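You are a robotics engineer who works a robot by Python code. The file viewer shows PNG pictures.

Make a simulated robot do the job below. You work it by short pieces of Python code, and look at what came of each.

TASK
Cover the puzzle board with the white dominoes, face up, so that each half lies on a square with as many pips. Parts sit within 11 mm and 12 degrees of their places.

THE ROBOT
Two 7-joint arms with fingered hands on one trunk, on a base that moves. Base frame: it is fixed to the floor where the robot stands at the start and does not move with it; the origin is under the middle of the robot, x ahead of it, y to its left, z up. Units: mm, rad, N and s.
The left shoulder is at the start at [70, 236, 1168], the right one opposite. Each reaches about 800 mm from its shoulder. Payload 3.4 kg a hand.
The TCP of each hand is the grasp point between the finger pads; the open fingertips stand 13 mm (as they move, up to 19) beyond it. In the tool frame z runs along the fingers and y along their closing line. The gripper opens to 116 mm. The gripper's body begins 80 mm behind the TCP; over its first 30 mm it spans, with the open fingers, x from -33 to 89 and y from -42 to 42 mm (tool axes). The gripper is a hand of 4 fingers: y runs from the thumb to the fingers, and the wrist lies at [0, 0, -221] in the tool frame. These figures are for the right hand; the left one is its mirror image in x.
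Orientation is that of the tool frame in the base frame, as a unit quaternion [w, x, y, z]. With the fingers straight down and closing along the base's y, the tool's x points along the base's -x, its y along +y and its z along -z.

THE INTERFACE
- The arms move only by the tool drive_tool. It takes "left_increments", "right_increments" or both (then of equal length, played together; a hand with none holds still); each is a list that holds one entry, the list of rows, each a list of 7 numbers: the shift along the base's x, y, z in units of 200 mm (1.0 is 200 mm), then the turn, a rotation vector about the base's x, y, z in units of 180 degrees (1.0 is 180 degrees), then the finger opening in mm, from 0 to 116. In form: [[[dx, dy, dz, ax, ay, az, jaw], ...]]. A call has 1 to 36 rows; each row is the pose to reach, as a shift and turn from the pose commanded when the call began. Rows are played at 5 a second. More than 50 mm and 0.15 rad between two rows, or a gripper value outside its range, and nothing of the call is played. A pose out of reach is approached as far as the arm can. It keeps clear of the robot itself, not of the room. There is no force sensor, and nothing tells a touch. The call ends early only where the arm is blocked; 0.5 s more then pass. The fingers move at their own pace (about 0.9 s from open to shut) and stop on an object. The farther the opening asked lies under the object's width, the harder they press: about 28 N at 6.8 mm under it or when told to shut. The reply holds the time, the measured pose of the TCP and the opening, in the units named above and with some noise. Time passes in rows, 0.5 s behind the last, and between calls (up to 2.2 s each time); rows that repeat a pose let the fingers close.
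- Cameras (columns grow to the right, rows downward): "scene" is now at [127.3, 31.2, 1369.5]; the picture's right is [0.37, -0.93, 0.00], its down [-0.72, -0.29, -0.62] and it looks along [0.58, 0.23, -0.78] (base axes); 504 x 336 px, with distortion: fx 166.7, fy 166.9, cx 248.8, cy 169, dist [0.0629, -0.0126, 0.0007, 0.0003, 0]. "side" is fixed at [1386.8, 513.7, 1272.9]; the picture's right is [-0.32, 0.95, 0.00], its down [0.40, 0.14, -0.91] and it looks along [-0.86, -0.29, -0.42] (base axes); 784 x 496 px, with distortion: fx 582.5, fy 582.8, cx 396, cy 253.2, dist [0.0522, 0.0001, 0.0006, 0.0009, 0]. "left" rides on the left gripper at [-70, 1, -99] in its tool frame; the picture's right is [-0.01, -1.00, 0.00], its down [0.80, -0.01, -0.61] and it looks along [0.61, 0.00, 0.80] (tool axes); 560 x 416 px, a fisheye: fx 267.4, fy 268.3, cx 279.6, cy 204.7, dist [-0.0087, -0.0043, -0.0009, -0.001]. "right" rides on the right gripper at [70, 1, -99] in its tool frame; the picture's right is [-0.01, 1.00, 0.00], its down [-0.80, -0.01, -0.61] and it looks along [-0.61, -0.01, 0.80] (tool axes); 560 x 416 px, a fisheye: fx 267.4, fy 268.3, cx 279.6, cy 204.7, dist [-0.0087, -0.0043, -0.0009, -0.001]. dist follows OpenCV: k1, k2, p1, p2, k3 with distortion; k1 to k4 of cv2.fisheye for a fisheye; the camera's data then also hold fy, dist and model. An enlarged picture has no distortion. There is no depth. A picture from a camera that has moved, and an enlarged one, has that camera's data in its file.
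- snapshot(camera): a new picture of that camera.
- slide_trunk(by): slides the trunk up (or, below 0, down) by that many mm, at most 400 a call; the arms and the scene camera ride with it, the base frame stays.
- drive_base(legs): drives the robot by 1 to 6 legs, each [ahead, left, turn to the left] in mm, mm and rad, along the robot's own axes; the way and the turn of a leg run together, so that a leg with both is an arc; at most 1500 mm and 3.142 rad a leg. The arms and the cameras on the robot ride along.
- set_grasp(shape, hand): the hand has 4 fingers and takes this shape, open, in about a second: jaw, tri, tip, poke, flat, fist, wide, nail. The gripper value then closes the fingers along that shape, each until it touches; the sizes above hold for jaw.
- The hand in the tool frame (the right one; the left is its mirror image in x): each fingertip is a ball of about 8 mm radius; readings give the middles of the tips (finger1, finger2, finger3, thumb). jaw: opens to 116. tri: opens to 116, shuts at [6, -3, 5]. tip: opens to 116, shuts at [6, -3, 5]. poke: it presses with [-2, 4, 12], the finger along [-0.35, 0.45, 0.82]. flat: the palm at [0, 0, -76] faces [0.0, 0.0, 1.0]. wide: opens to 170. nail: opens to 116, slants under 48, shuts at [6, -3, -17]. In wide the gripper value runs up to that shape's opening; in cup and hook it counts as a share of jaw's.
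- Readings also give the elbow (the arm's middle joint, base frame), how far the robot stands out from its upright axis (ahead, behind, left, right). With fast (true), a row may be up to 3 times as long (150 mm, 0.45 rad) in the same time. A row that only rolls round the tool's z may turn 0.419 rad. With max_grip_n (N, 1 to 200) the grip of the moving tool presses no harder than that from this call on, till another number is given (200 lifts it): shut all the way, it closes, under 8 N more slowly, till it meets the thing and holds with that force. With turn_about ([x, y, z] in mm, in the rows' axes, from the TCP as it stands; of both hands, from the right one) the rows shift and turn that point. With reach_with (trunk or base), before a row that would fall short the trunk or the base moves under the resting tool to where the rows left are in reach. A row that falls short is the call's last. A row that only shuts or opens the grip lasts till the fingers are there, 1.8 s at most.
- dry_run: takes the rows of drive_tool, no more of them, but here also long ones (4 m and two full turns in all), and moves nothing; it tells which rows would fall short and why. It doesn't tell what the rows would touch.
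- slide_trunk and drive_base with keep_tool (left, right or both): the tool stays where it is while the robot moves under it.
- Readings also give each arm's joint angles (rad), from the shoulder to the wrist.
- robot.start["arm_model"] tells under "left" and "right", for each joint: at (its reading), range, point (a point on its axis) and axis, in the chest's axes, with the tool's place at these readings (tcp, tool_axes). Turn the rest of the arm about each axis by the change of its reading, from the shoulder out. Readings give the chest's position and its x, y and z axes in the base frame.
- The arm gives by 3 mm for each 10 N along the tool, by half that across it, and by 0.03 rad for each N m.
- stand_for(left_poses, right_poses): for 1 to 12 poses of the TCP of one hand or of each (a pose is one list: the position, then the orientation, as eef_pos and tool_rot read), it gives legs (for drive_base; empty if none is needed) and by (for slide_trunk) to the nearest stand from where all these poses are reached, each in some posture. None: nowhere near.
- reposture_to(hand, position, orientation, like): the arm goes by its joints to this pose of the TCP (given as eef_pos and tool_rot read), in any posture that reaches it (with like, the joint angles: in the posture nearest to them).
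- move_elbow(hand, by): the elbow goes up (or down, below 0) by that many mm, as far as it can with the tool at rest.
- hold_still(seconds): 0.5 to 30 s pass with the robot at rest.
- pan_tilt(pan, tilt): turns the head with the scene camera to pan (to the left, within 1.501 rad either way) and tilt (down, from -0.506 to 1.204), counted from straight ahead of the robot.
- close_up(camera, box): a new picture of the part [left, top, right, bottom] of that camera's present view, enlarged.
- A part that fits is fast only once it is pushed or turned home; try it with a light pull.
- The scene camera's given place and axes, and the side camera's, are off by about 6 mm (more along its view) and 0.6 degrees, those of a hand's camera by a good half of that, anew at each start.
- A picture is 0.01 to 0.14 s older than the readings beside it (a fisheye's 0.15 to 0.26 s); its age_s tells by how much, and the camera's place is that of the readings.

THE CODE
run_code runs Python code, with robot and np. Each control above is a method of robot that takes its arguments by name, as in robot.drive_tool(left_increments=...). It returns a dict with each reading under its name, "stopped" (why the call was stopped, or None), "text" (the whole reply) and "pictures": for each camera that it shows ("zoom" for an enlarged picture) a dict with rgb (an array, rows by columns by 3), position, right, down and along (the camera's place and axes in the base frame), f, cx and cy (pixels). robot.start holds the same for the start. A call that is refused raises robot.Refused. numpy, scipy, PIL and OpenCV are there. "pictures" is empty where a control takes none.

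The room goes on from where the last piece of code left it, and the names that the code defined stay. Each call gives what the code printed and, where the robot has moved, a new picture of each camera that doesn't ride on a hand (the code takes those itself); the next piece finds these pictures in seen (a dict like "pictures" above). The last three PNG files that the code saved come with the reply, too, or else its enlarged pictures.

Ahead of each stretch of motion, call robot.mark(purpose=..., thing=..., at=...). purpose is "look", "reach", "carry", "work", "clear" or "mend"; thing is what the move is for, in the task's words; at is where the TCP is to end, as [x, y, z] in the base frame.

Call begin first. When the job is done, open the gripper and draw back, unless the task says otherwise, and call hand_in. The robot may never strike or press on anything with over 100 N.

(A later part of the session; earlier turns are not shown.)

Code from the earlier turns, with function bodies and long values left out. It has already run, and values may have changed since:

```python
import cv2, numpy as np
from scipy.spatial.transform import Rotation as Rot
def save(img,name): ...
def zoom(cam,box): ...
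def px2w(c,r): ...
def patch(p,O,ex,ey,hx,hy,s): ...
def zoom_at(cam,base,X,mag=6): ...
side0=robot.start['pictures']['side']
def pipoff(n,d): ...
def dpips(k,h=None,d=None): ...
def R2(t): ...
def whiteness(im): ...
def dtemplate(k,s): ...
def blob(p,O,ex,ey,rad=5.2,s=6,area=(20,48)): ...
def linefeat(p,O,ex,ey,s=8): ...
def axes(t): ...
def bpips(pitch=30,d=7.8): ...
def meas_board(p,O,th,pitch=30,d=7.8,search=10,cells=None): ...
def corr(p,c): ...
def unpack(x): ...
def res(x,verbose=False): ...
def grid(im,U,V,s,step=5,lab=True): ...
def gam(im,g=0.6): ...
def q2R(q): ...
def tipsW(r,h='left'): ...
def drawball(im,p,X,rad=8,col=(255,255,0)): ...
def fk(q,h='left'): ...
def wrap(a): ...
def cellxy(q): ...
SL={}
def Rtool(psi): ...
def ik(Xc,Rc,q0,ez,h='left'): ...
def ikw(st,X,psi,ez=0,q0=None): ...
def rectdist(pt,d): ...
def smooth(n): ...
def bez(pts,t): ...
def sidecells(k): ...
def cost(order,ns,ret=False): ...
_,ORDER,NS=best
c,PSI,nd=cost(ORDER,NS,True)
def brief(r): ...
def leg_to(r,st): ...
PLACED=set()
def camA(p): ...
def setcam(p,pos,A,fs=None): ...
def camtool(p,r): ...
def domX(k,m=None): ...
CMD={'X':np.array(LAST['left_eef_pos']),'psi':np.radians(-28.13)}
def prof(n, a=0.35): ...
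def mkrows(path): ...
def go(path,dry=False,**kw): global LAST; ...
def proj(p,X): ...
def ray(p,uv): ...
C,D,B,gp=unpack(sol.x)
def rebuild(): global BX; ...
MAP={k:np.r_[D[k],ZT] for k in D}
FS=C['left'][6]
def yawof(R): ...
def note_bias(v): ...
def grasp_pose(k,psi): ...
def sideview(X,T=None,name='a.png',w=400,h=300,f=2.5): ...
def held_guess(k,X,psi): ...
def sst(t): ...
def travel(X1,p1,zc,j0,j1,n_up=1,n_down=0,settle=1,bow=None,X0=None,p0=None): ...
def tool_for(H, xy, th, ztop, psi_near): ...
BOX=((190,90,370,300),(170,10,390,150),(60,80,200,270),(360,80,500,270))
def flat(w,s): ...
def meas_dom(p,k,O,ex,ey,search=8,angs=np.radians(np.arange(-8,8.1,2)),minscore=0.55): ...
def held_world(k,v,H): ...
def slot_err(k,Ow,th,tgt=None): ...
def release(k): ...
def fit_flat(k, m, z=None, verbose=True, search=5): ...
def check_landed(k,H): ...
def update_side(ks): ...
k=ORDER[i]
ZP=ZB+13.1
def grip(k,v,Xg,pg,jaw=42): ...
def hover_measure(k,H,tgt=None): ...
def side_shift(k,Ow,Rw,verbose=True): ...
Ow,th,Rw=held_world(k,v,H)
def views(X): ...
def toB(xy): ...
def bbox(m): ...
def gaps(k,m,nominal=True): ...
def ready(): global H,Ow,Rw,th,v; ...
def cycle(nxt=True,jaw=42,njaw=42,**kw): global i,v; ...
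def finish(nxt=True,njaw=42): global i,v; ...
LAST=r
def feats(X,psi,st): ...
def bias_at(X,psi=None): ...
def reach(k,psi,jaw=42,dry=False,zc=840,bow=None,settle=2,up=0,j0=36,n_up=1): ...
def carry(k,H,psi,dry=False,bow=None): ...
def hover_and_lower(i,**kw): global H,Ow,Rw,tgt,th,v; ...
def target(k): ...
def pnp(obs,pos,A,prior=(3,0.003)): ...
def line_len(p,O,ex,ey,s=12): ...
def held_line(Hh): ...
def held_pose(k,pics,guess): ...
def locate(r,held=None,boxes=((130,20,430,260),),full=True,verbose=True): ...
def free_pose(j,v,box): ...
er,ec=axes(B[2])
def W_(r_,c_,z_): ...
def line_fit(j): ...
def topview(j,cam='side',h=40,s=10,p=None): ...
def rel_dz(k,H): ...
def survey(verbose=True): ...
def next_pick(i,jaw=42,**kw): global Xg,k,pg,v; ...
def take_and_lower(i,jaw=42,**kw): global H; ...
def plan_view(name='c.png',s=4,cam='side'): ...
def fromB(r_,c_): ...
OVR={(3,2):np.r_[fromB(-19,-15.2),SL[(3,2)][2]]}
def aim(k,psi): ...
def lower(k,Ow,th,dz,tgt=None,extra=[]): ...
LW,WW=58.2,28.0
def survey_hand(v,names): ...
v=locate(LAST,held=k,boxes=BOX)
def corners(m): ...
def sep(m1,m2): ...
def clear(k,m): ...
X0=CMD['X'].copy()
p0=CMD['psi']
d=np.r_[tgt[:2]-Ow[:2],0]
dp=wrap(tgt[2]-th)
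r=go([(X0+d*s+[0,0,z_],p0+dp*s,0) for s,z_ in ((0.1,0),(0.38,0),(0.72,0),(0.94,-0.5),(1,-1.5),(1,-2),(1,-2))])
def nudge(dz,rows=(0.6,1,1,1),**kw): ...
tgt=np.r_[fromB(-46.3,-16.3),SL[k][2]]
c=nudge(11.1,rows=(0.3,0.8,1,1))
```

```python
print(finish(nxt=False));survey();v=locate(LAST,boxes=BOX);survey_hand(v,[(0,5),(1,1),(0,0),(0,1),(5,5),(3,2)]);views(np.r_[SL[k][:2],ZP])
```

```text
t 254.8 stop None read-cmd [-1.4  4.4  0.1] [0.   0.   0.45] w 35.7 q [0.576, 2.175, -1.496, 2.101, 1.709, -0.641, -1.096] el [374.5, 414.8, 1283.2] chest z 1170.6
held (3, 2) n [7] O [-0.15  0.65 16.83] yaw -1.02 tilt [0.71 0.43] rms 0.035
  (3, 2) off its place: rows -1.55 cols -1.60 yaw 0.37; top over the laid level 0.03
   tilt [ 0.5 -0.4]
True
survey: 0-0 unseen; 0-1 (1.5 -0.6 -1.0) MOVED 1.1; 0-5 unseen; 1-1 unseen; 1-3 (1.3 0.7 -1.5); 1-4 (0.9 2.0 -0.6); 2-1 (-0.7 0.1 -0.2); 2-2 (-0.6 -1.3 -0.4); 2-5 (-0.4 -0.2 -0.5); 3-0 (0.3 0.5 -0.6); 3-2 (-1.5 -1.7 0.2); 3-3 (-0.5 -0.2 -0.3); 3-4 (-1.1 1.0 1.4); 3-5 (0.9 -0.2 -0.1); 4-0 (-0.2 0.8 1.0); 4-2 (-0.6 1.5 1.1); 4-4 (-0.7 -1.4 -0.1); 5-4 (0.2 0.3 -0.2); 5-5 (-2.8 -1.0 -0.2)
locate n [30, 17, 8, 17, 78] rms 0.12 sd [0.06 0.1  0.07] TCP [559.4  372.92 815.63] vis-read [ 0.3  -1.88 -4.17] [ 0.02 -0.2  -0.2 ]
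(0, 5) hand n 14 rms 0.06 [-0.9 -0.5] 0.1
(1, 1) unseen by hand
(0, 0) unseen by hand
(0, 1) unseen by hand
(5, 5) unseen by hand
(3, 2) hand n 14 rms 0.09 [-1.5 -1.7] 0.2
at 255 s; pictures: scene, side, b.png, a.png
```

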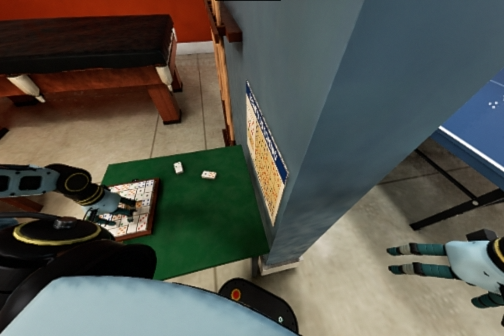

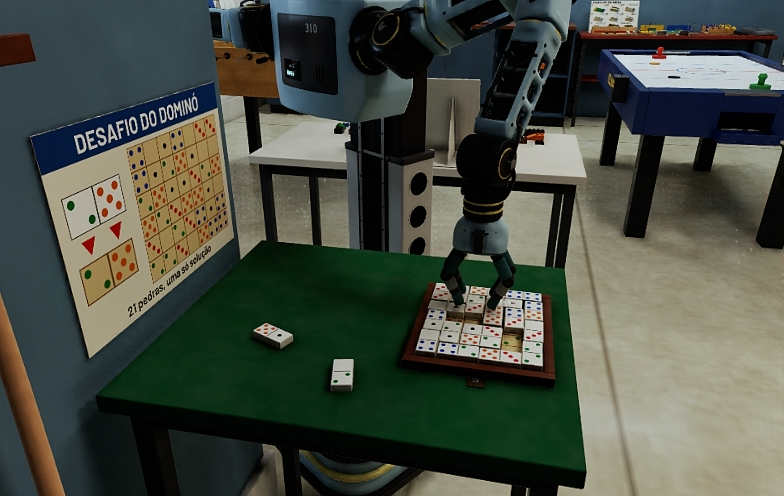

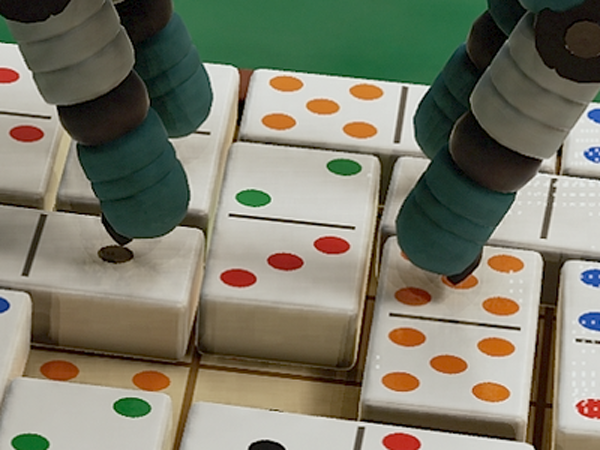

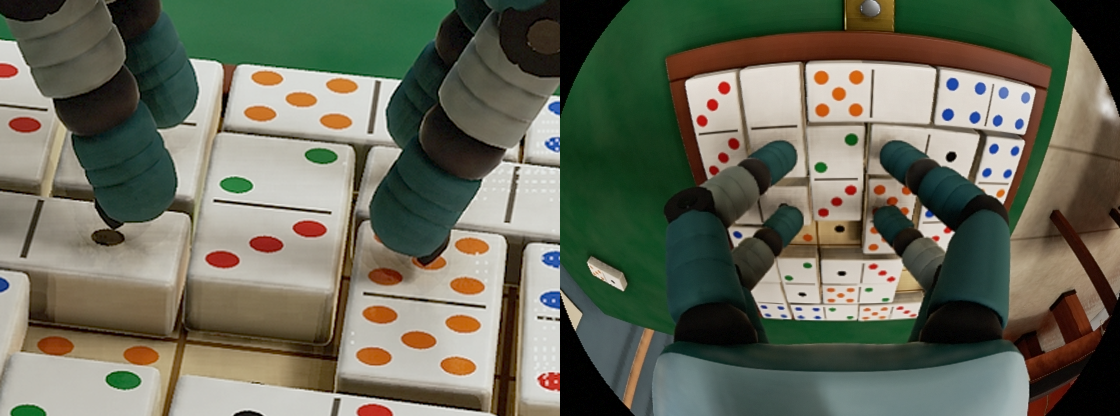

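```python
CMD['pitch']=0.0
def Rfull(psi,pitch): return Rtool(psi)@Rot.from_euler('y',pitch).as_matrix()
def go(path,dry=False,**kw):
    global LAST
    R0_=Rfull(CMD['psi'],CMD['pitch']);rows=[]
    for e in path:
        X,psi,j=e[:3];pt=e[3] if len(e)>3 else 0.0
        rv=np.array([0,0,psi-CMD['psi']]) if pt==0 and CMD['pitch']==0 else Rot.from_matrix(Rfull(psi,pt)@R0_.T).as_rotvec()
        rows.append([float(a) for a in list((np.array(X)-CMD['X'])/200)+list(rv/np.pi)+[j]])
    if dry: return robot.dry_run(left_increments=[rows])['text']
    r=robot.drive_tool(left_increments=[rows],**kw);LAST=r
    CMD['X']=np.array(path[-1][0],float);CMD['psi']=path[-1][1];CMD['pitch']=pt
    Rt=q2R(r['left_tool_rot'])
    print('t',r['time_s'],'stop',r['stopped'],'read-cmd',(np.array(r['left_eef_pos'])-CMD['X']).round(1),np.degrees(Rot.from_matrix(Rt@Rfull(CMD['psi'],pt).T).as_rotvec()).round(2),'w',r['left_width'],'q',r['left_joint angles'])
    extra=[l for l in r['text'].split('\n') if not any(l.startswith(s) for s in('time_s','left_','right_','left joints','trunk travel','robot x','stands out','chest ','head pan'))]
    if extra: print('  !!',extra)
    return r
PT=np.radians(-18);FP=np.array([19.1,-0.5,4.7])
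psiB=CMD['psi']+wrap(B[2]+np.pi-yawof(v['R']))
bb=v['X']-CMD['X'];print(bb)
want=np.r_[fromB(-1,-29.6),ZP+13.5];X1=want-Rfull(psiB,PT)@FP-bb;X0=CMD['X'].copy();p0=CMD['psi']
path=[(X0+(X1-X0)*s+[0,0,z_],p0+(psiB-p0)*s,36-16*h,PT*h) for s,h,z_ in ((0.05,0.02,5),(0.3,0.25,7),(0.65,0.6,5),(0.92,0.9,2),(1,1,0),(1,1,0),(1,1,0))]
t=go(path,dry=True);print(t.split('\n')[0]);assert t.startswith('every')
robot.mark(purpose='mend',thing='gap for white domino 1-5',at=[float(a) for a in (X1+bb-[0,0,11.5]).round()])
r=go(path)
def farpair():
    global v
    v=locate(LAST,boxes=BOX);F=v['X']+v['R']@FP;T=v['X']+np.array(LAST['left_fingertips'])@v['R'].T
    print('far pair',toB(F).round(2),'z over tops %.2f'%(F[2]-ZP),'tips',[np.r_[toB(t),t[2]-ZP].round(1).tolist() for t in T]);return F
F=farpair();views(F)
```

```text
[-1.073  2.513 -4.064]
every row is in reach
t 257.1 stop None read-cmd [-1.1  2.3  0.7] [-0.07 -0.14  0.46] w 19.0 q [0.567, 1.913, -1.276, 1.763, 1.927, -1.155, -1.22]
locate n [21, 27, 6, 23, 88] rms 0.08 sd [0.1  0.09 0.05] TCP [589.73 362.66 823.62] vis-read [ 0.03  0.46 -3.88] [-0.09  0.04 -0.26]
far pair [ -0.94 -29.3 ] z over tops 14.45 tips [[-37.4, -48.1, 26.2], [-0.9, -48.0, 14.4], [-1.3, -11.8, 14.5], [-37.5, -11.2, 25.3]]
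at 257 s; pictures: scene, side, a.png
```

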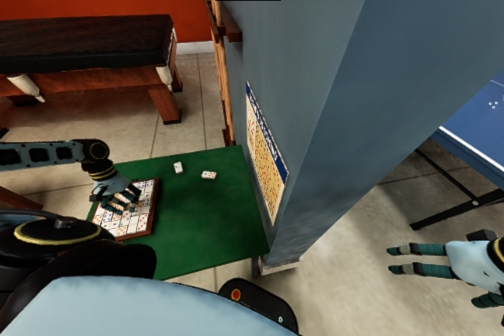

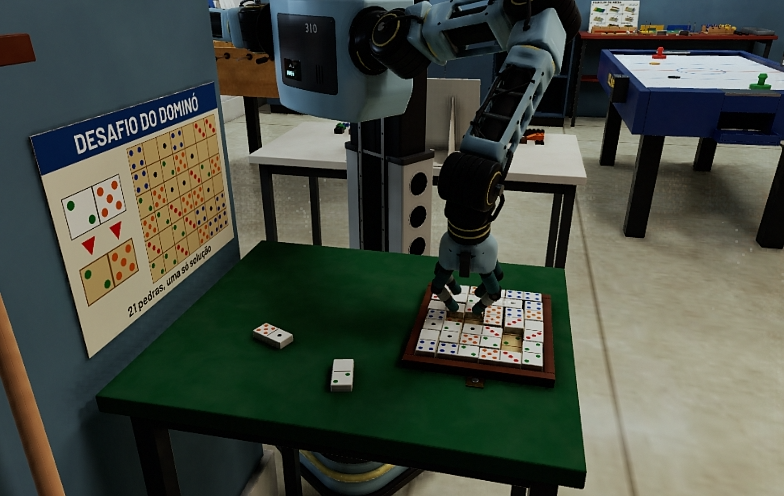

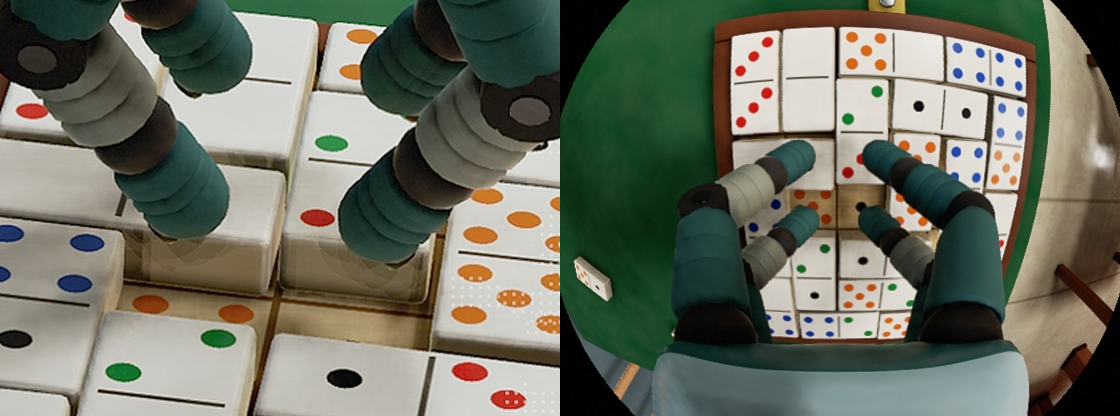

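```python
X0=CMD['X'].copy();p0=CMD['psi'];f0=toB(F);z0=F[2]-ZP-0.3
def FPp(r_,c_,z_): return (X0+(r_-f0[0])*er+(c_-f0[1])*ec+[0,0,z_-z0],p0,20,PT)
path=[FPp(-1,-29.6,10),FPp(-1.5,-29.6,4.5),FPp(-3.5,-29.6,2.4),FPp(-6.8,-29.4,2.2),FPp(-8.5,-27.8,2.2),FPp(-8.3,-25.6,2.2),FPp(-7.6,-24.2,2.2),FPp(-7.3,-24.2,2.2),FPp(-2.5,-28,2.2),FPp(3.2,-32,2.2),FPp(4.5,-34.2,2.2),FPp(4.5,-34.8,2.2),FPp(3,-32.5,3),FPp(1.5,-30.5,4)]
r=go(path);F=farpair();survey()
def Lgaps():
    t=target((1,5));print('L gaps',gaps((1,5),t,nominal=False)[0].round(2).tolist(),clear((1,5),t))
Lgaps();views(F)
```

```text
t 260.4 stop None read-cmd [-2.1  4.4  0.5] [-0.07 -0.14  0.46] w 19.1 q [0.557, 1.883, -1.281, 1.737, 1.92, -1.141, -1.22]
locate n [17, 26, 7, 24, 80] rms 0.09 sd [0.1  0.1  0.05] TCP [592.68 361.51 813.01] vis-read [ 1.38 -1.89 -4.09] [-0.06  0.02 -0.24]
far pair [  1.86 -30.77] z over tops 3.85 tips [[-34.6, -49.6, 15.6], [1.9, -49.5, 3.8], [1.5, -13.3, 3.9], [-34.7, -12.7, 14.7]]
survey: 0-0 unseen; 0-1 unseen; 0-5 unseen; 1-1 unseen; 1-3 (1.3 0.7 -1.5); 1-4 (0.9 2.0 -0.6); 2-1 (-0.7 0.1 -0.1); 2-2 (-0.7 -1.4 -0.4); 2-5 (-0.4 -0.1 -0.5); 3-0 (0.1 0.5 -0.6); 3-2 unseen; 3-3 unseen; 3-4 (-1.1 1.0 1.4); 3-5 (0.9 -0.2 -0.1); 4-0 (-0.1 0.8 1.0); 4-2 (-0.6 1.5 1.1); 4-4 (-0.8 -1.4 -0.1); 5-4 (0.0 0.2 -0.2); 5-5 (-2.8 0.7 0.4) MOVED 1.7
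L gaps [[0.75, 0.75], [1.25, 1.25]] {(0, 1): 0.75, (1, 3): 2.05, (1, 4): 1.25, (2, 1): 0.75, (3, 2): 4.26, (5, 5): 1.49}
at 260 s; pictures: scene, side, a.png
```

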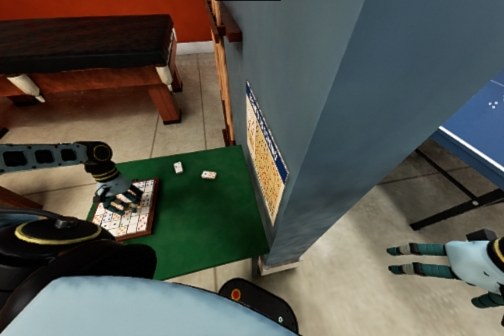

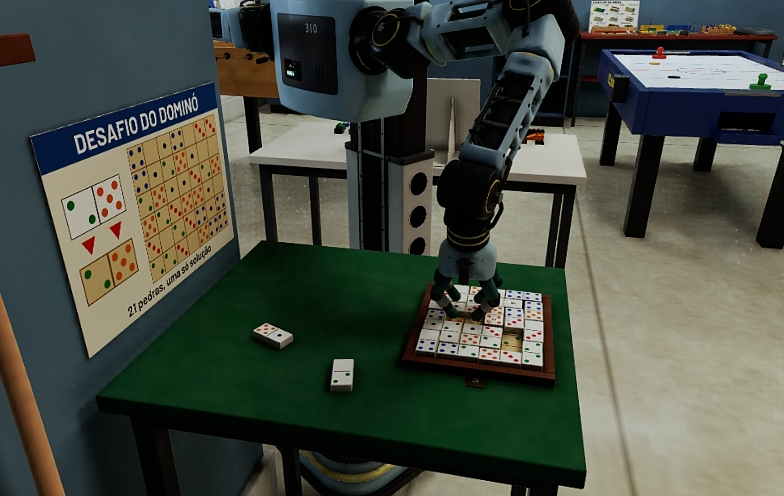

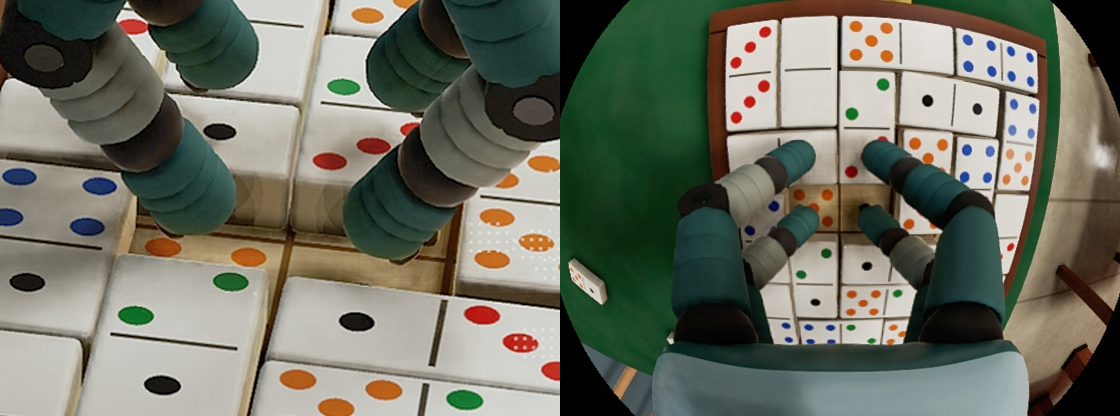

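```python
m=MAP[(0,1)];p=corr(zoom_at('side',side0,np.r_[m[:2],ZP]),C['side']);X=domX((0,1))[0]
Y=blob(p,X,*axes(m[2]));print('0-1 pip shift',None if Y is None else (toB(Y)-toB(X)).round(2))
save(np.hstack([topview((1,5),h=50,s=6),topview((1,5),h=50,s=6,p=setcam(v['pics'][0],v['pos'],v['A'],FS))]),'a.png')
```

```text
0-1 pip shift None
at 260 s; pictures: a.png
```

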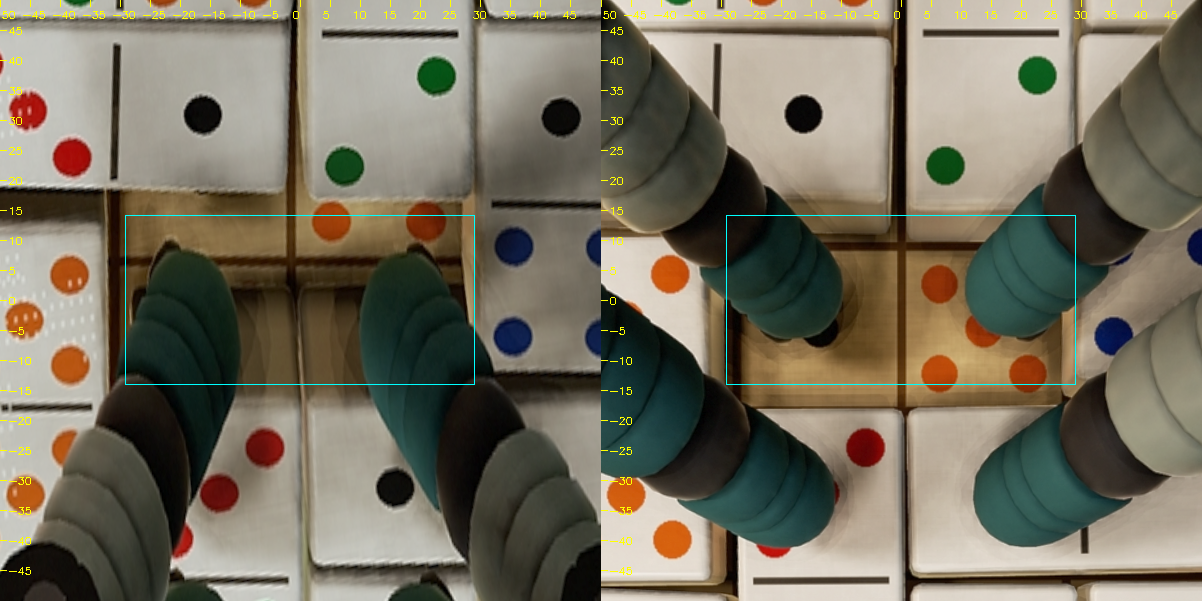

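```python
MAP[(0,1)][:2]=SL[(0,1)][:2]+R2(B[2])@[-0.8,-0.6];MAP[(0,1)][2]=SL[(0,1)][2]+np.radians(1)
i=19;k=ORDER[i];Xg,pg=grasp_pose(k,np.radians(PSI[i][0]));b,by=bias_at(Xg,pg)
p0=CMD['psi'];base_path=travel(Xg-b,p0+(pg-p0)*1.06,843,20,42,n_up=2,n_down=3,settle=2)
path=[]
for X,ps,j in base_path:
    s=(ps-p0)/((pg-p0)*1.06);path.append((X,p0+(pg-p0)*s,j,PT*(1-s) if s<0.9999 else 0.0))
t=go(path,dry=True);print(len(path),t.split('\n')[0]);assert t.startswith('every')
robot.mark(purpose='reach',thing='white domino 1-5',at=[float(a) for a in Xg.round()])
go(path);survey();v=locate(LAST,boxes=BOX);note_bias(v);print('grasp err',(v['X']-Xg).round(2));Lgaps();views(Xg);plan_view()
```

```text
19 every row is in reach
t 264.2 stop None read-cmd [-2.9  3.1  1.3] [-0.14  0.18  0.21] w 40.5 q [0.747, 1.107, -0.988, 1.635, 1.222, -1.417, 0.656]
survey: 0-0 (-0.8 -0.6 -0.0); 0-1 (-0.5 -0.1 1.4) MOVED 0.5; 0-5 (-0.9 -0.5 0.1); 1-1 (-1.0 -1.8 -2.6) MOVED 0.5; 1-3 (1.3 0.7 -1.5); 1-4 (0.9 2.0 -0.6); 2-1 (-0.7 0.1 -0.2); 2-2 (-0.6 -1.3 -0.4); 2-5 (-0.4 -0.2 -0.5); 3-0 (0.3 0.5 -0.6); 3-2 (-1.5 -1.7 0.3); 3-3 (-0.5 -0.1 -0.4); 3-4 (-1.1 1.0 1.4); 3-5 (0.9 -0.2 -0.1); 4-0 (-0.2 0.8 1.0); 4-2 (-0.6 1.5 1.1); 4-4 (-0.8 -1.4 -0.2); 5-4 (0.2 0.3 -0.2); 5-5 (-2.8 0.7 0.5)
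locate n [8, 5, 0, 0, 14] rms 0.10 sd [0.18 0.13 0.49] TCP [729.61  95.68 792.98] vis-read [ 2.61 -0.72 -4.32] [ 0.13 -0.15 -0.16]
   bias [-0.32  2.39 -3.07] yaw 0.05 tilt [-0.01  0.03]
grasp err [-0.27  0.24 -0.2 ]
L gaps [[1.68, 1.68], [1.25, 1.25]] {(0, 1): 2.46, (1, 3): 3.0, (1, 4): 1.25, (2, 1): 1.69, (3, 2): 3.29, (5, 5): 1.51}
at 264 s; pictures: scene, side, a.png, c.png
```

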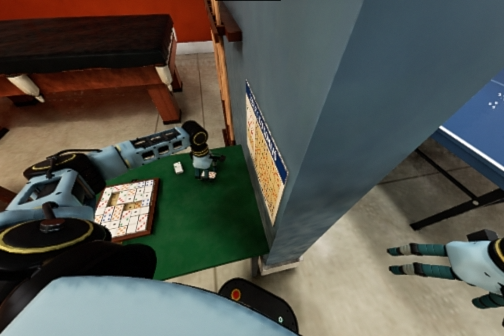

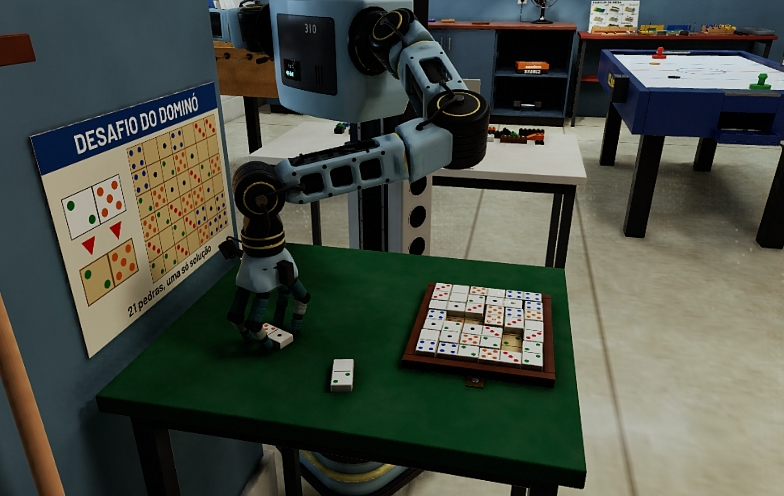

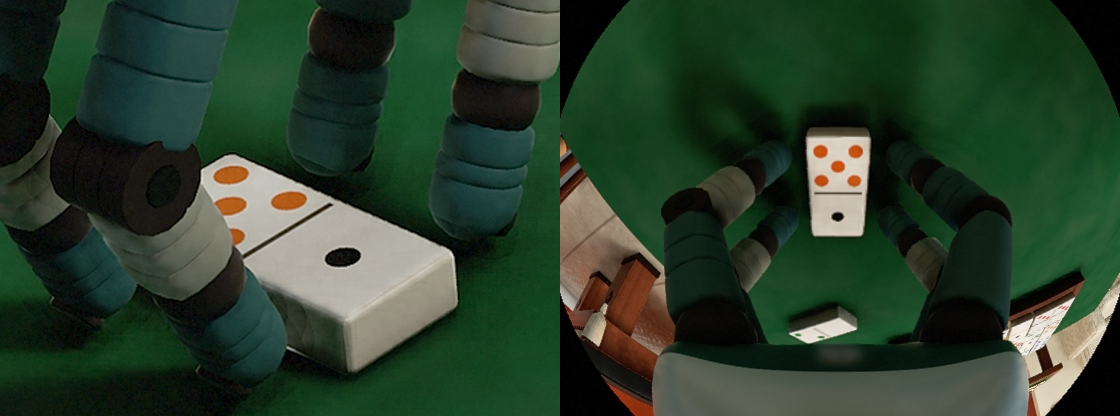

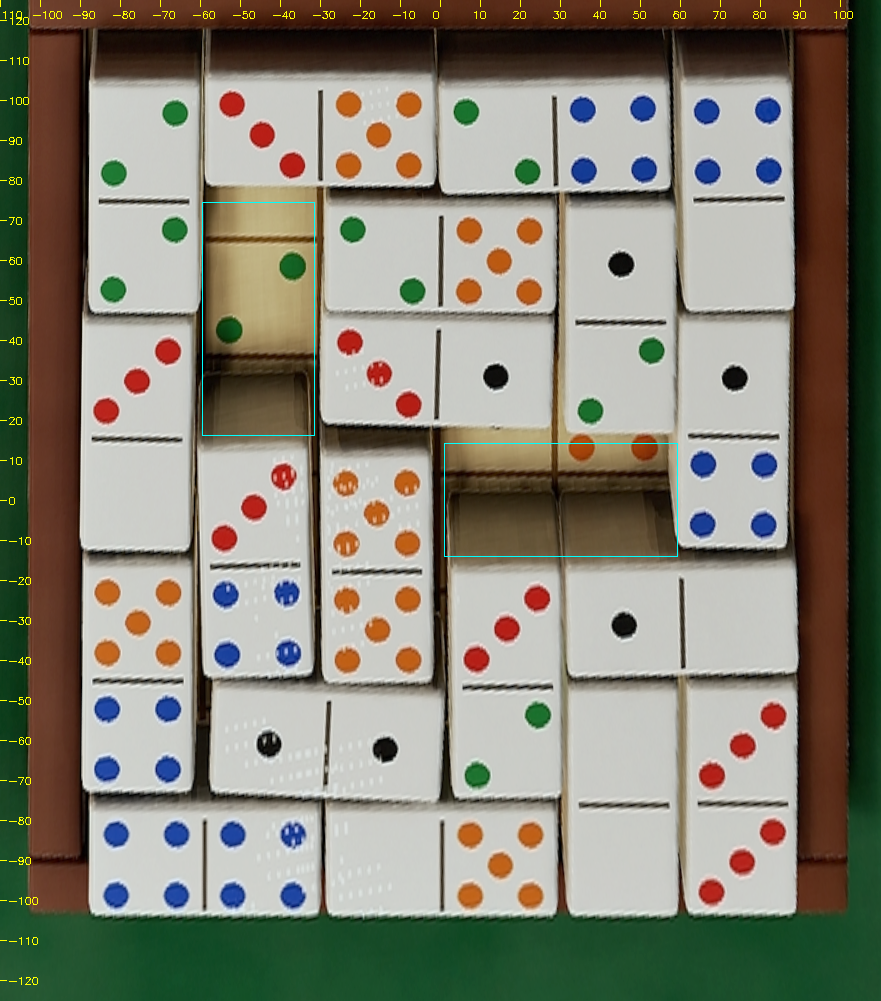

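```python
def rel_dz(k,H): return 0.7+(13.9-H[0][2])
OVR[(1,5)]=target((1,5))+np.r_[-0.35*er[:2]+0.1*ec[:2],0]
def lower(k,Ow,th,dz,tgt=None,extra=[]):
    d=np.r_[tgt[:2],ZP+dz]-Ow;dp=wrap(tgt[2]-th);X0=CMD['X'].copy();p0=CMD['psi']
    path=[(X0+d*np.array([h,h,s]),p0+dp*h,0) for s,h in zip((0.15,0.45,0.8,1),(0.9,1,1,1))]
    return go(path+[(path[-1][0],path[-1][1],j) for j in extra],max_grip_n=5)
ok=take_and_lower(i);print(ok,clear(k,np.r_[Ow[:2],th]));views(Ow);_=sideview(Ow,name='b.png',f=2)
```

```text
t 265.5 stop None read-cmd [-2.7  3.2  1.3] [-0.14  0.18  0.21] w 23.7 q [0.747, 1.107, -0.988, 1.635, 1.222, -1.415, 0.656]
held (1, 5) n [7] O [-0.11  0.41  4.28] yaw -0.12 tilt [0.61 0.38] rms 0.038
t 268.2 stop None read-cmd [-1.7  3.4 -0.1] [0.24 0.09 0.12] w 23.7 q [0.569, 2.077, -1.363, 1.984, 1.752, -0.766, 0.489]
locate n [28, 9, 13, 11, 47] rms 0.09 sd [0.15 0.08 0.07] TCP [606.43 365.95 822.22] vis-read [ 0.83  0.75 -2.38] [-0.05 -0.18 -0.25]
   bias [-0.86  4.16 -2.52] yaw -0.13 tilt [ 0.19 -0.09]
held (1, 5) n [6] O [-0.11  0.51  3.84] yaw -0.01 tilt [0.54 0.82] rms 0.043
side n 4 shift [-0.01  0.84 -0.25]
  (1, 5) off its place: rows 0.56 cols 1.00 yaw -0.24; top over the laid level 19.31
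release height 10.8
t 269.5 stop None read-cmd [-2.1  3.6  2. ] [ 0.41 -0.06 -0.12] w 23.4 q [0.559, 2.056, -1.368, 1.977, 1.733, -0.749, 0.506]
locate n [24, 6, 13, 11, 56] rms 0.10 sd [0.14 0.07 0.07] TCP [604.99 365.2  813.5 ] vis-read [ 0.19  0.9  -4.7 ] [-0.04  0.06 -0.19]
held (1, 5) n [6] O [-0.18  0.2   3.85] yaw 0.08 tilt [0.29 0.35] rms 0.040
side n 4 shift [ 0.05  0.01 -0.07]
  (1, 5) off its place: rows -1.30 cols -0.47 yaw -0.27; top over the laid level 10.76
  gaps [[-0.1, 3.2], [0.8, 1.6]] [[(0, 1), (2, 1)], [(1, 4), (5, 5)]]
False {(0, 1): 0.66, (1, 4): 0.93, (2, 1): 3.43, (3, 2): 1.63, (5, 5): 1.8}
at 270 s; pictures: scene, side, a.png, b.png
```

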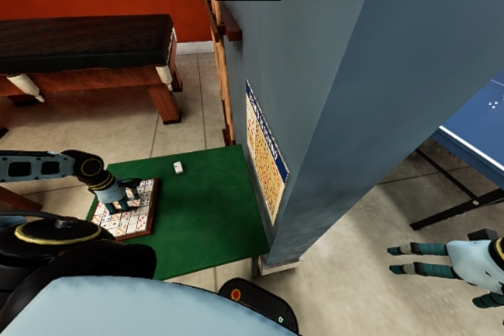

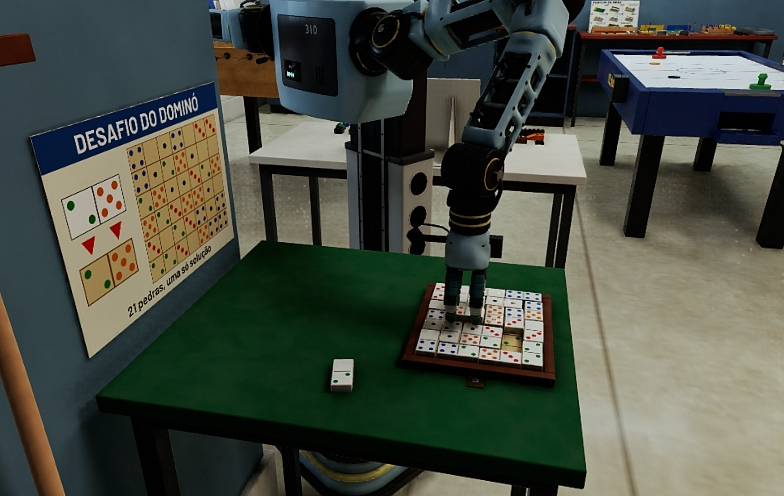

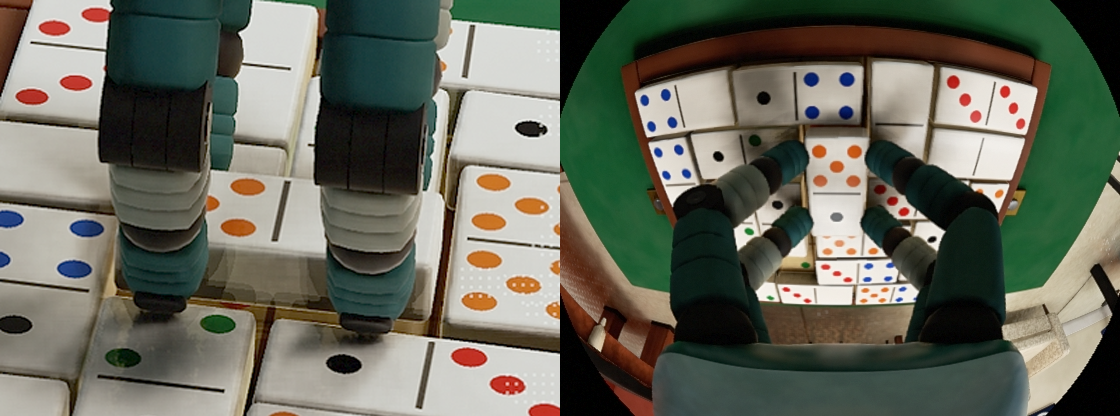

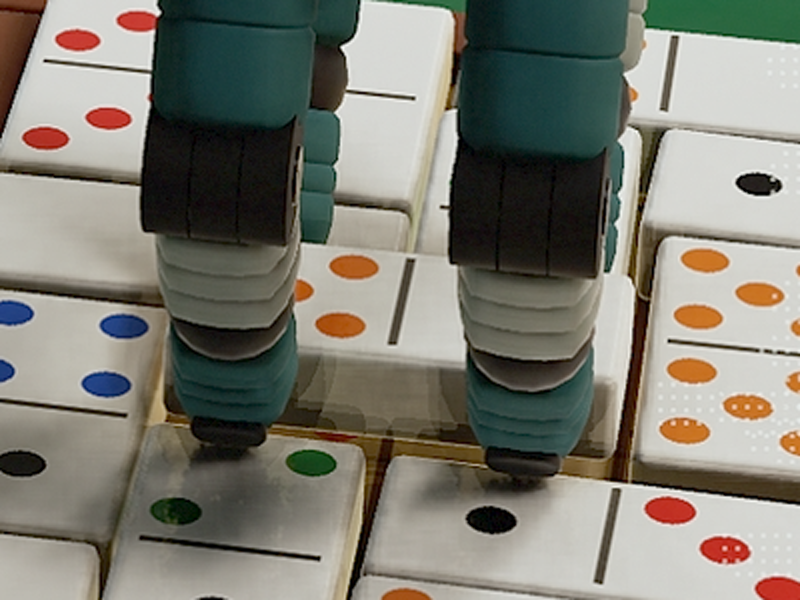

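```python
print(finish());t=target((2,0));print(gaps((2,0),t,nominal=False),clear((2,0),t));plan_view()
```

```text
t 271.0 stop None read-cmd [-1.2  2.6  0.7] [ 0.41 -0.06 -0.12] w 35.5 q [0.562, 2.061, -1.365, 1.979, 1.738, -0.756, 0.503]
held (1, 5) n [8] O [ 0.62 -0.11 16.27] yaw 0.48 tilt [0.89 0.12] rms 0.045
  (1, 5) off its place: rows -1.71 cols 1.70 yaw -0.67; top over the laid level -0.30
   tilt [0.  0.5]
t 275.0 stop None read-cmd [-1.5  4.5  0.2] [-0.11 -0.02 -0.19] w 40.9 q [0.721, 1.272, -0.969, 1.342, 1.4, -1.304, -0.714]
survey: 0-0 (-0.8 -0.6 -0.0); 0-1 (-0.7 -0.1 1.3); 0-5 (-1.0 -0.5 0.1); 1-1 (-1.2 -1.9 -2.4); 1-3 (1.3 0.7 -1.5); 1-4 (0.9 2.0 -0.6); 1-5 (-1.7 1.5 -0.7); 2-1 (-0.7 0.1 -0.2); 2-2 (-0.7 -1.4 -0.4); 2-5 (-0.4 -0.1 -0.5); 3-0 (0.1 0.5 -0.6); 3-2 (-1.5 -1.7 0.3); 3-3 (-0.5 -0.2 -0.3); 3-4 (-1.1 1.0 1.4); 3-5 (0.9 -0.2 -0.1); 4-0 (-0.2 0.8 1.0); 4-2 (-0.6 1.5 1.1); 4-4 (-0.8 -1.4 -0.2); 5-4 (0.0 0.2 -0.2); 5-5 (-2.8 0.7 0.5)
locate n [4, 0, 0, 1, 16] rms 0.08 sd [0.42 0.31 0.29] TCP [784.51 234.57 792.96] vis-read [ 1.21 -2.33 -3.14] [-0.06 -0.12 -0.09]
   bias [-0.25  2.2  -2.99] yaw -0.28 tilt [-0.17 -0.14]
grasp err [-0.6  -0.06 -0.22]
True
(array([[2.98 , 2.98 ],
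       [0.836, 0.836]]), [[(3, 4), (3, 5)], [(1, 3), (2, 2)]]) {(1, 3): 0.84, (2, 2): 1.05, (2, 5): 1.9, (3, 0): 2.61, (3, 4): 2.98, (3, 5): 3.03}
at 275 s; pictures: scene, side, b.png, a.png, c.png
```

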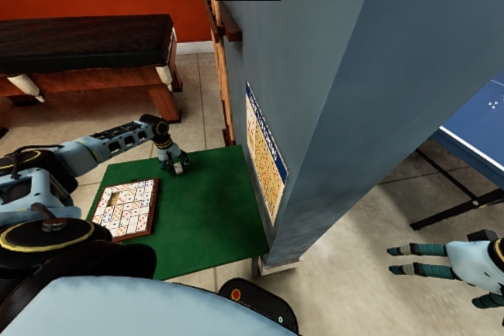

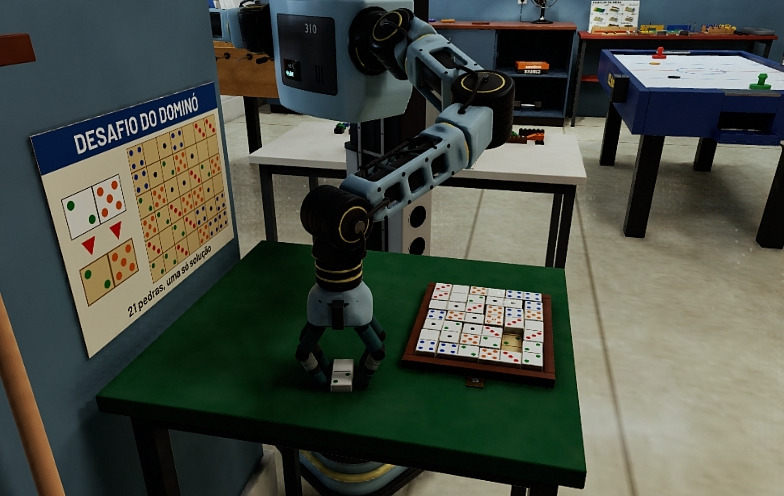

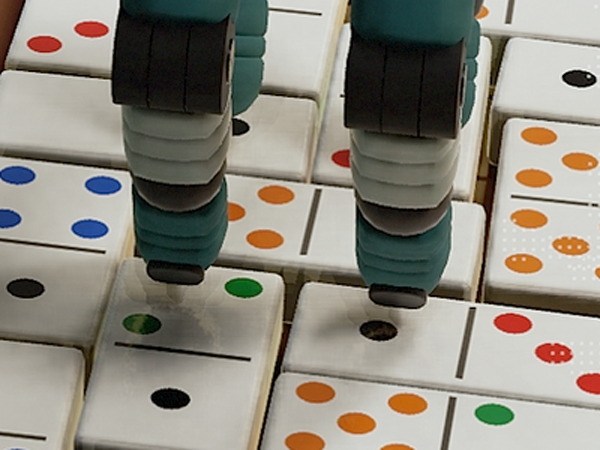

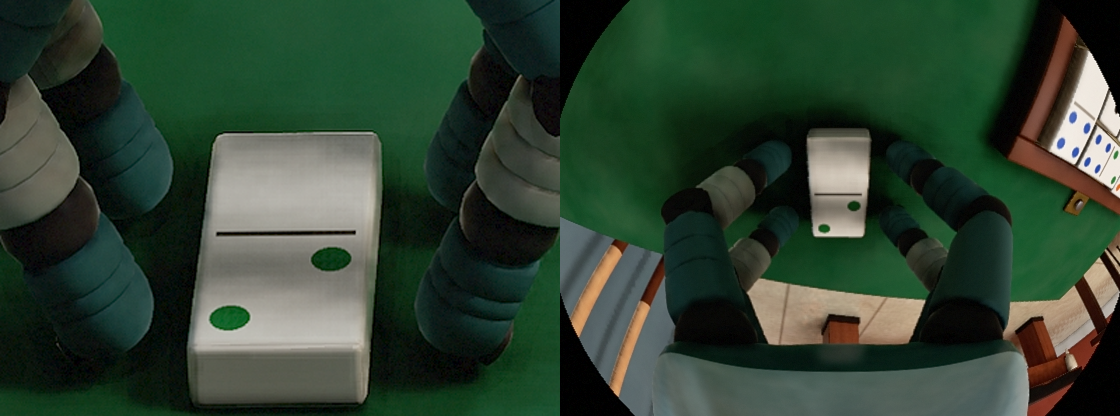

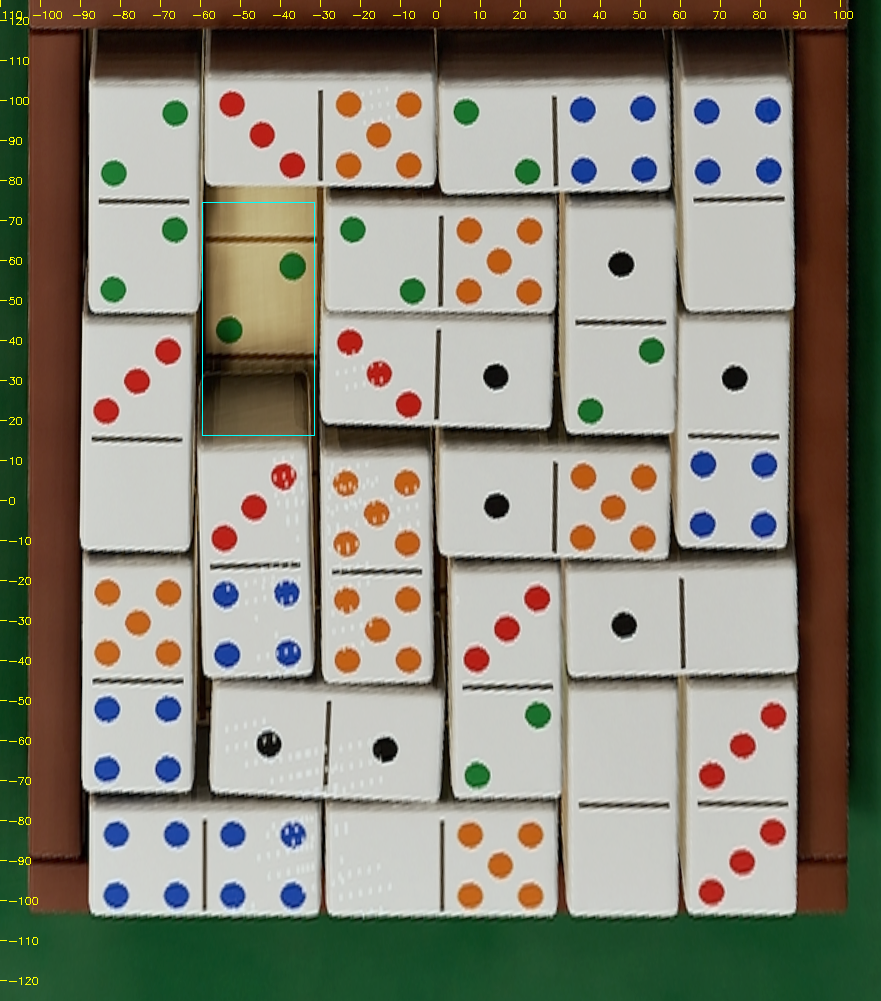

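```python
from scipy.optimize import minimize
nb=[(1,3),(2,2),(2,5),(3,0),(3,4),(3,5)]
def obj(x):
    m=np.r_[SL[k][:2]+R2(B[2])@x[:2],SL[k][2]+np.radians(x[2])];return np.log(sum(np.exp(-4*sep(m,MAP[j])) for j in nb))
s=minimize(obj,[0,0,-1.0],method='Nelder-Mead',options=dict(initial_simplex=[[0,0,-1],[1,0,-1],[0,.5,-1],[0,0,-2]]));x=s.x
OVR[k]=np.r_[SL[k][:2]+R2(B[2])@x[:2],SL[k][2]+np.radians(x[2])];print(x,clear(k,OVR[k]))
ok=take_and_lower(i);print(ok,clear(k,np.r_[Ow[:2],th]));views(Ow);_=sideview(Ow,name='b.png',f=2)
```

```text
[-0.162 -0.263 -1.308] {(1, 3): 1.43, (2, 2): 1.28, (2, 5): 1.46, (3, 0): 2.26, (3, 4): 2.49, (3, 5): 2.98}
t 276.3 stop None read-cmd [-1.4  4.7  0.1] [-0.11 -0.02 -0.07] w 22.3 q [0.721, 1.272, -0.969, 1.342, 1.4, -1.304, -0.714]
held (2, 0) n [4] O [-0.05  0.1   3.58] yaw 0.14 tilt [1.57 0.21] rms 0.032
t 282.0 stop None read-cmd [-1.2  4.1  0.3] [-0.13  0.22  0.14] w 22.4 q [0.543, 1.972, -1.372, 1.611, 2.007, -0.82, 1.663]
locate n [34, 18, 0, 28, 71] rms 0.09 sd [0.07 0.1  0.1 ] TCP [643.63 444.65 821.42] vis-read [-0.77  0.75 -2.78] [-0.02  0.02 -0.34]
   bias [-2.01  4.89 -2.52] yaw -0.20 tilt [-0.15  0.24]
held (2, 0) n [3] O [-0.24  0.03  3.32] yaw -0.81 tilt [-0.11  0.79] rms 0.011
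side n 3 shift [ 0.27  0.   -0.39]
  (2, 0) off its place: rows 0.77 cols 0.43 yaw 0.75; top over the laid level 18.88
release height 11.3
t 283.4 stop None read-cmd [-1.6  4.7  1.2] [-0.13  0.34  0.44] w 24.7 q [0.539, 1.953, -1.379, 1.599, 2.004, -0.808, 1.656]
locate n [29, 15, 1, 27, 67] rms 0.09 sd [0.07 0.1  0.1 ] TCP [643.04 444.04 813.66] vis-read [-0.26  0.14 -3.84] [-0.02 -0.04 -0.21]
held (2, 0) n [4] O [-0.41 -0.13  2.95] yaw -0.18 tilt [1.  0.7] rms 0.019
side n 2 shift [ 0.39  0.21 -0.36]
  (2, 0) off its place: rows 0.41 cols -0.08 yaw -0.22; top over the laid level 11.53
  gaps [[2.8, 2.4], [-0.0, 0.2]] [[(3, 4), (3, 5)], [(1, 3), (2, 2)]]
False {(1, 3): 1.43, (2, 2): 1.34, (2, 5): 1.28, (3, 0): 2.22, (3, 4): 2.85, (3, 5): 2.52}
at 283 s; pictures: scene, side, a.png, b.png
```

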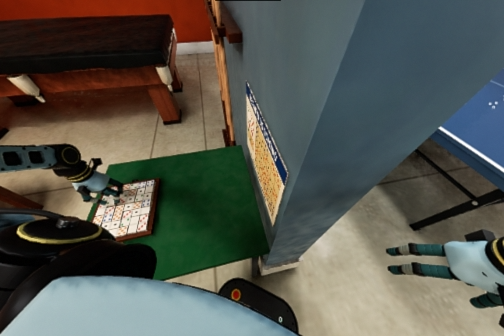

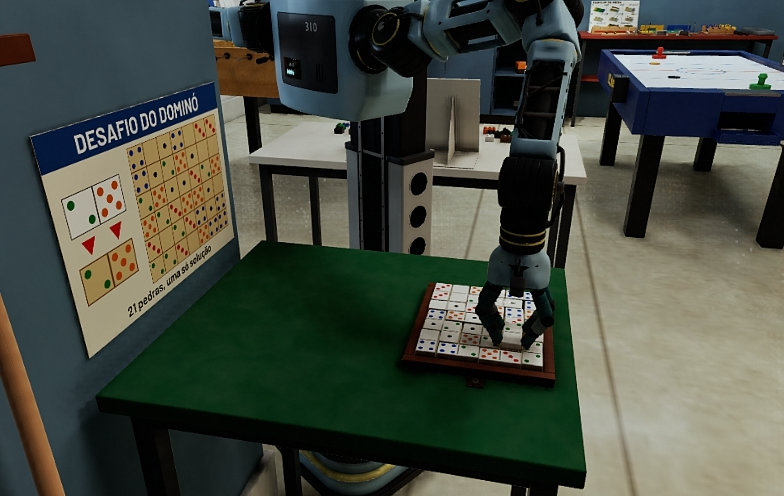

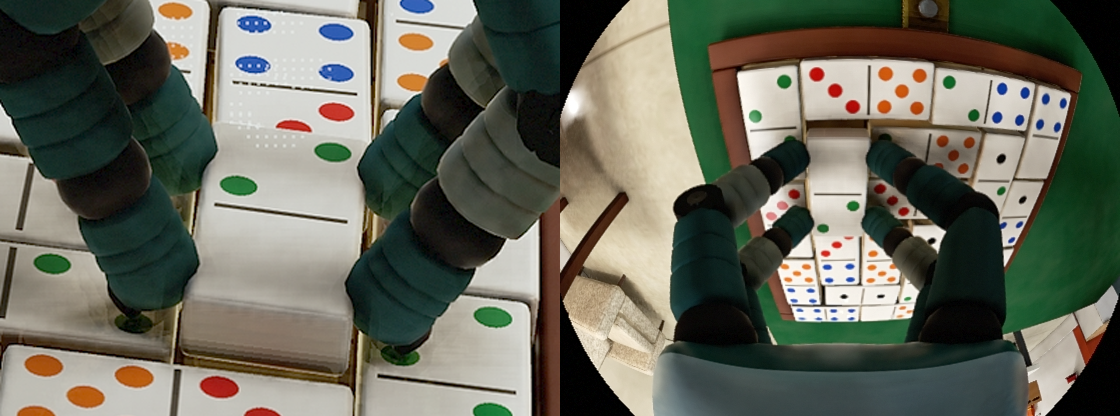

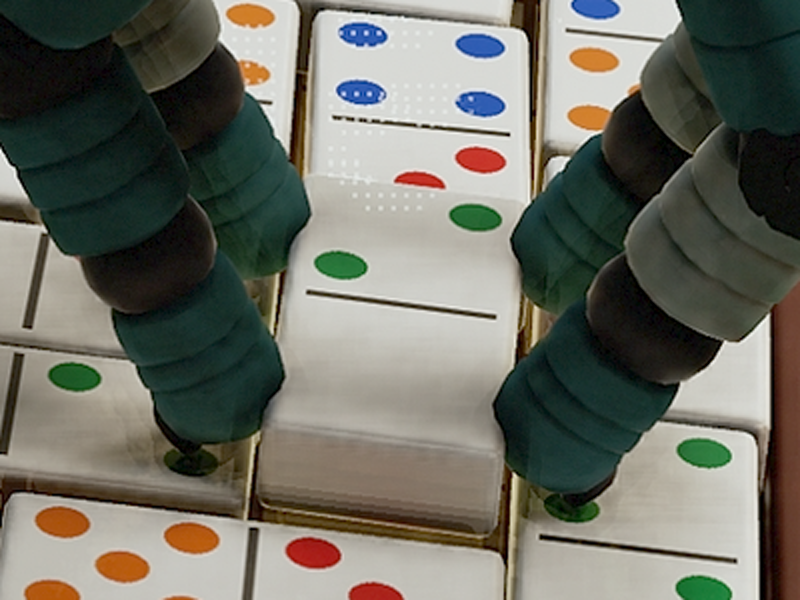

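```python
print(finish(nxt=False));views(np.r_[SL[k][:2],ZP])
```

```text
t 284.9 stop None read-cmd [-1.6  4.5  1.6] [-0.12  0.22  0.44] w 35.4 q [0.541, 1.963, -1.379, 1.607, 2.005, -0.812, 1.655]
held (2, 0) n [4] O [-0.45 -0.55 15.59] yaw -0.66 tilt [1.09 0.49] rms 0.020
  (2, 0) off its place: rows -0.19 cols -0.53 yaw -1.03; top over the laid level 0.39
   tilt [-0.8  0.5]
True
at 285 s; pictures: scene, side, b.png, a.png
```

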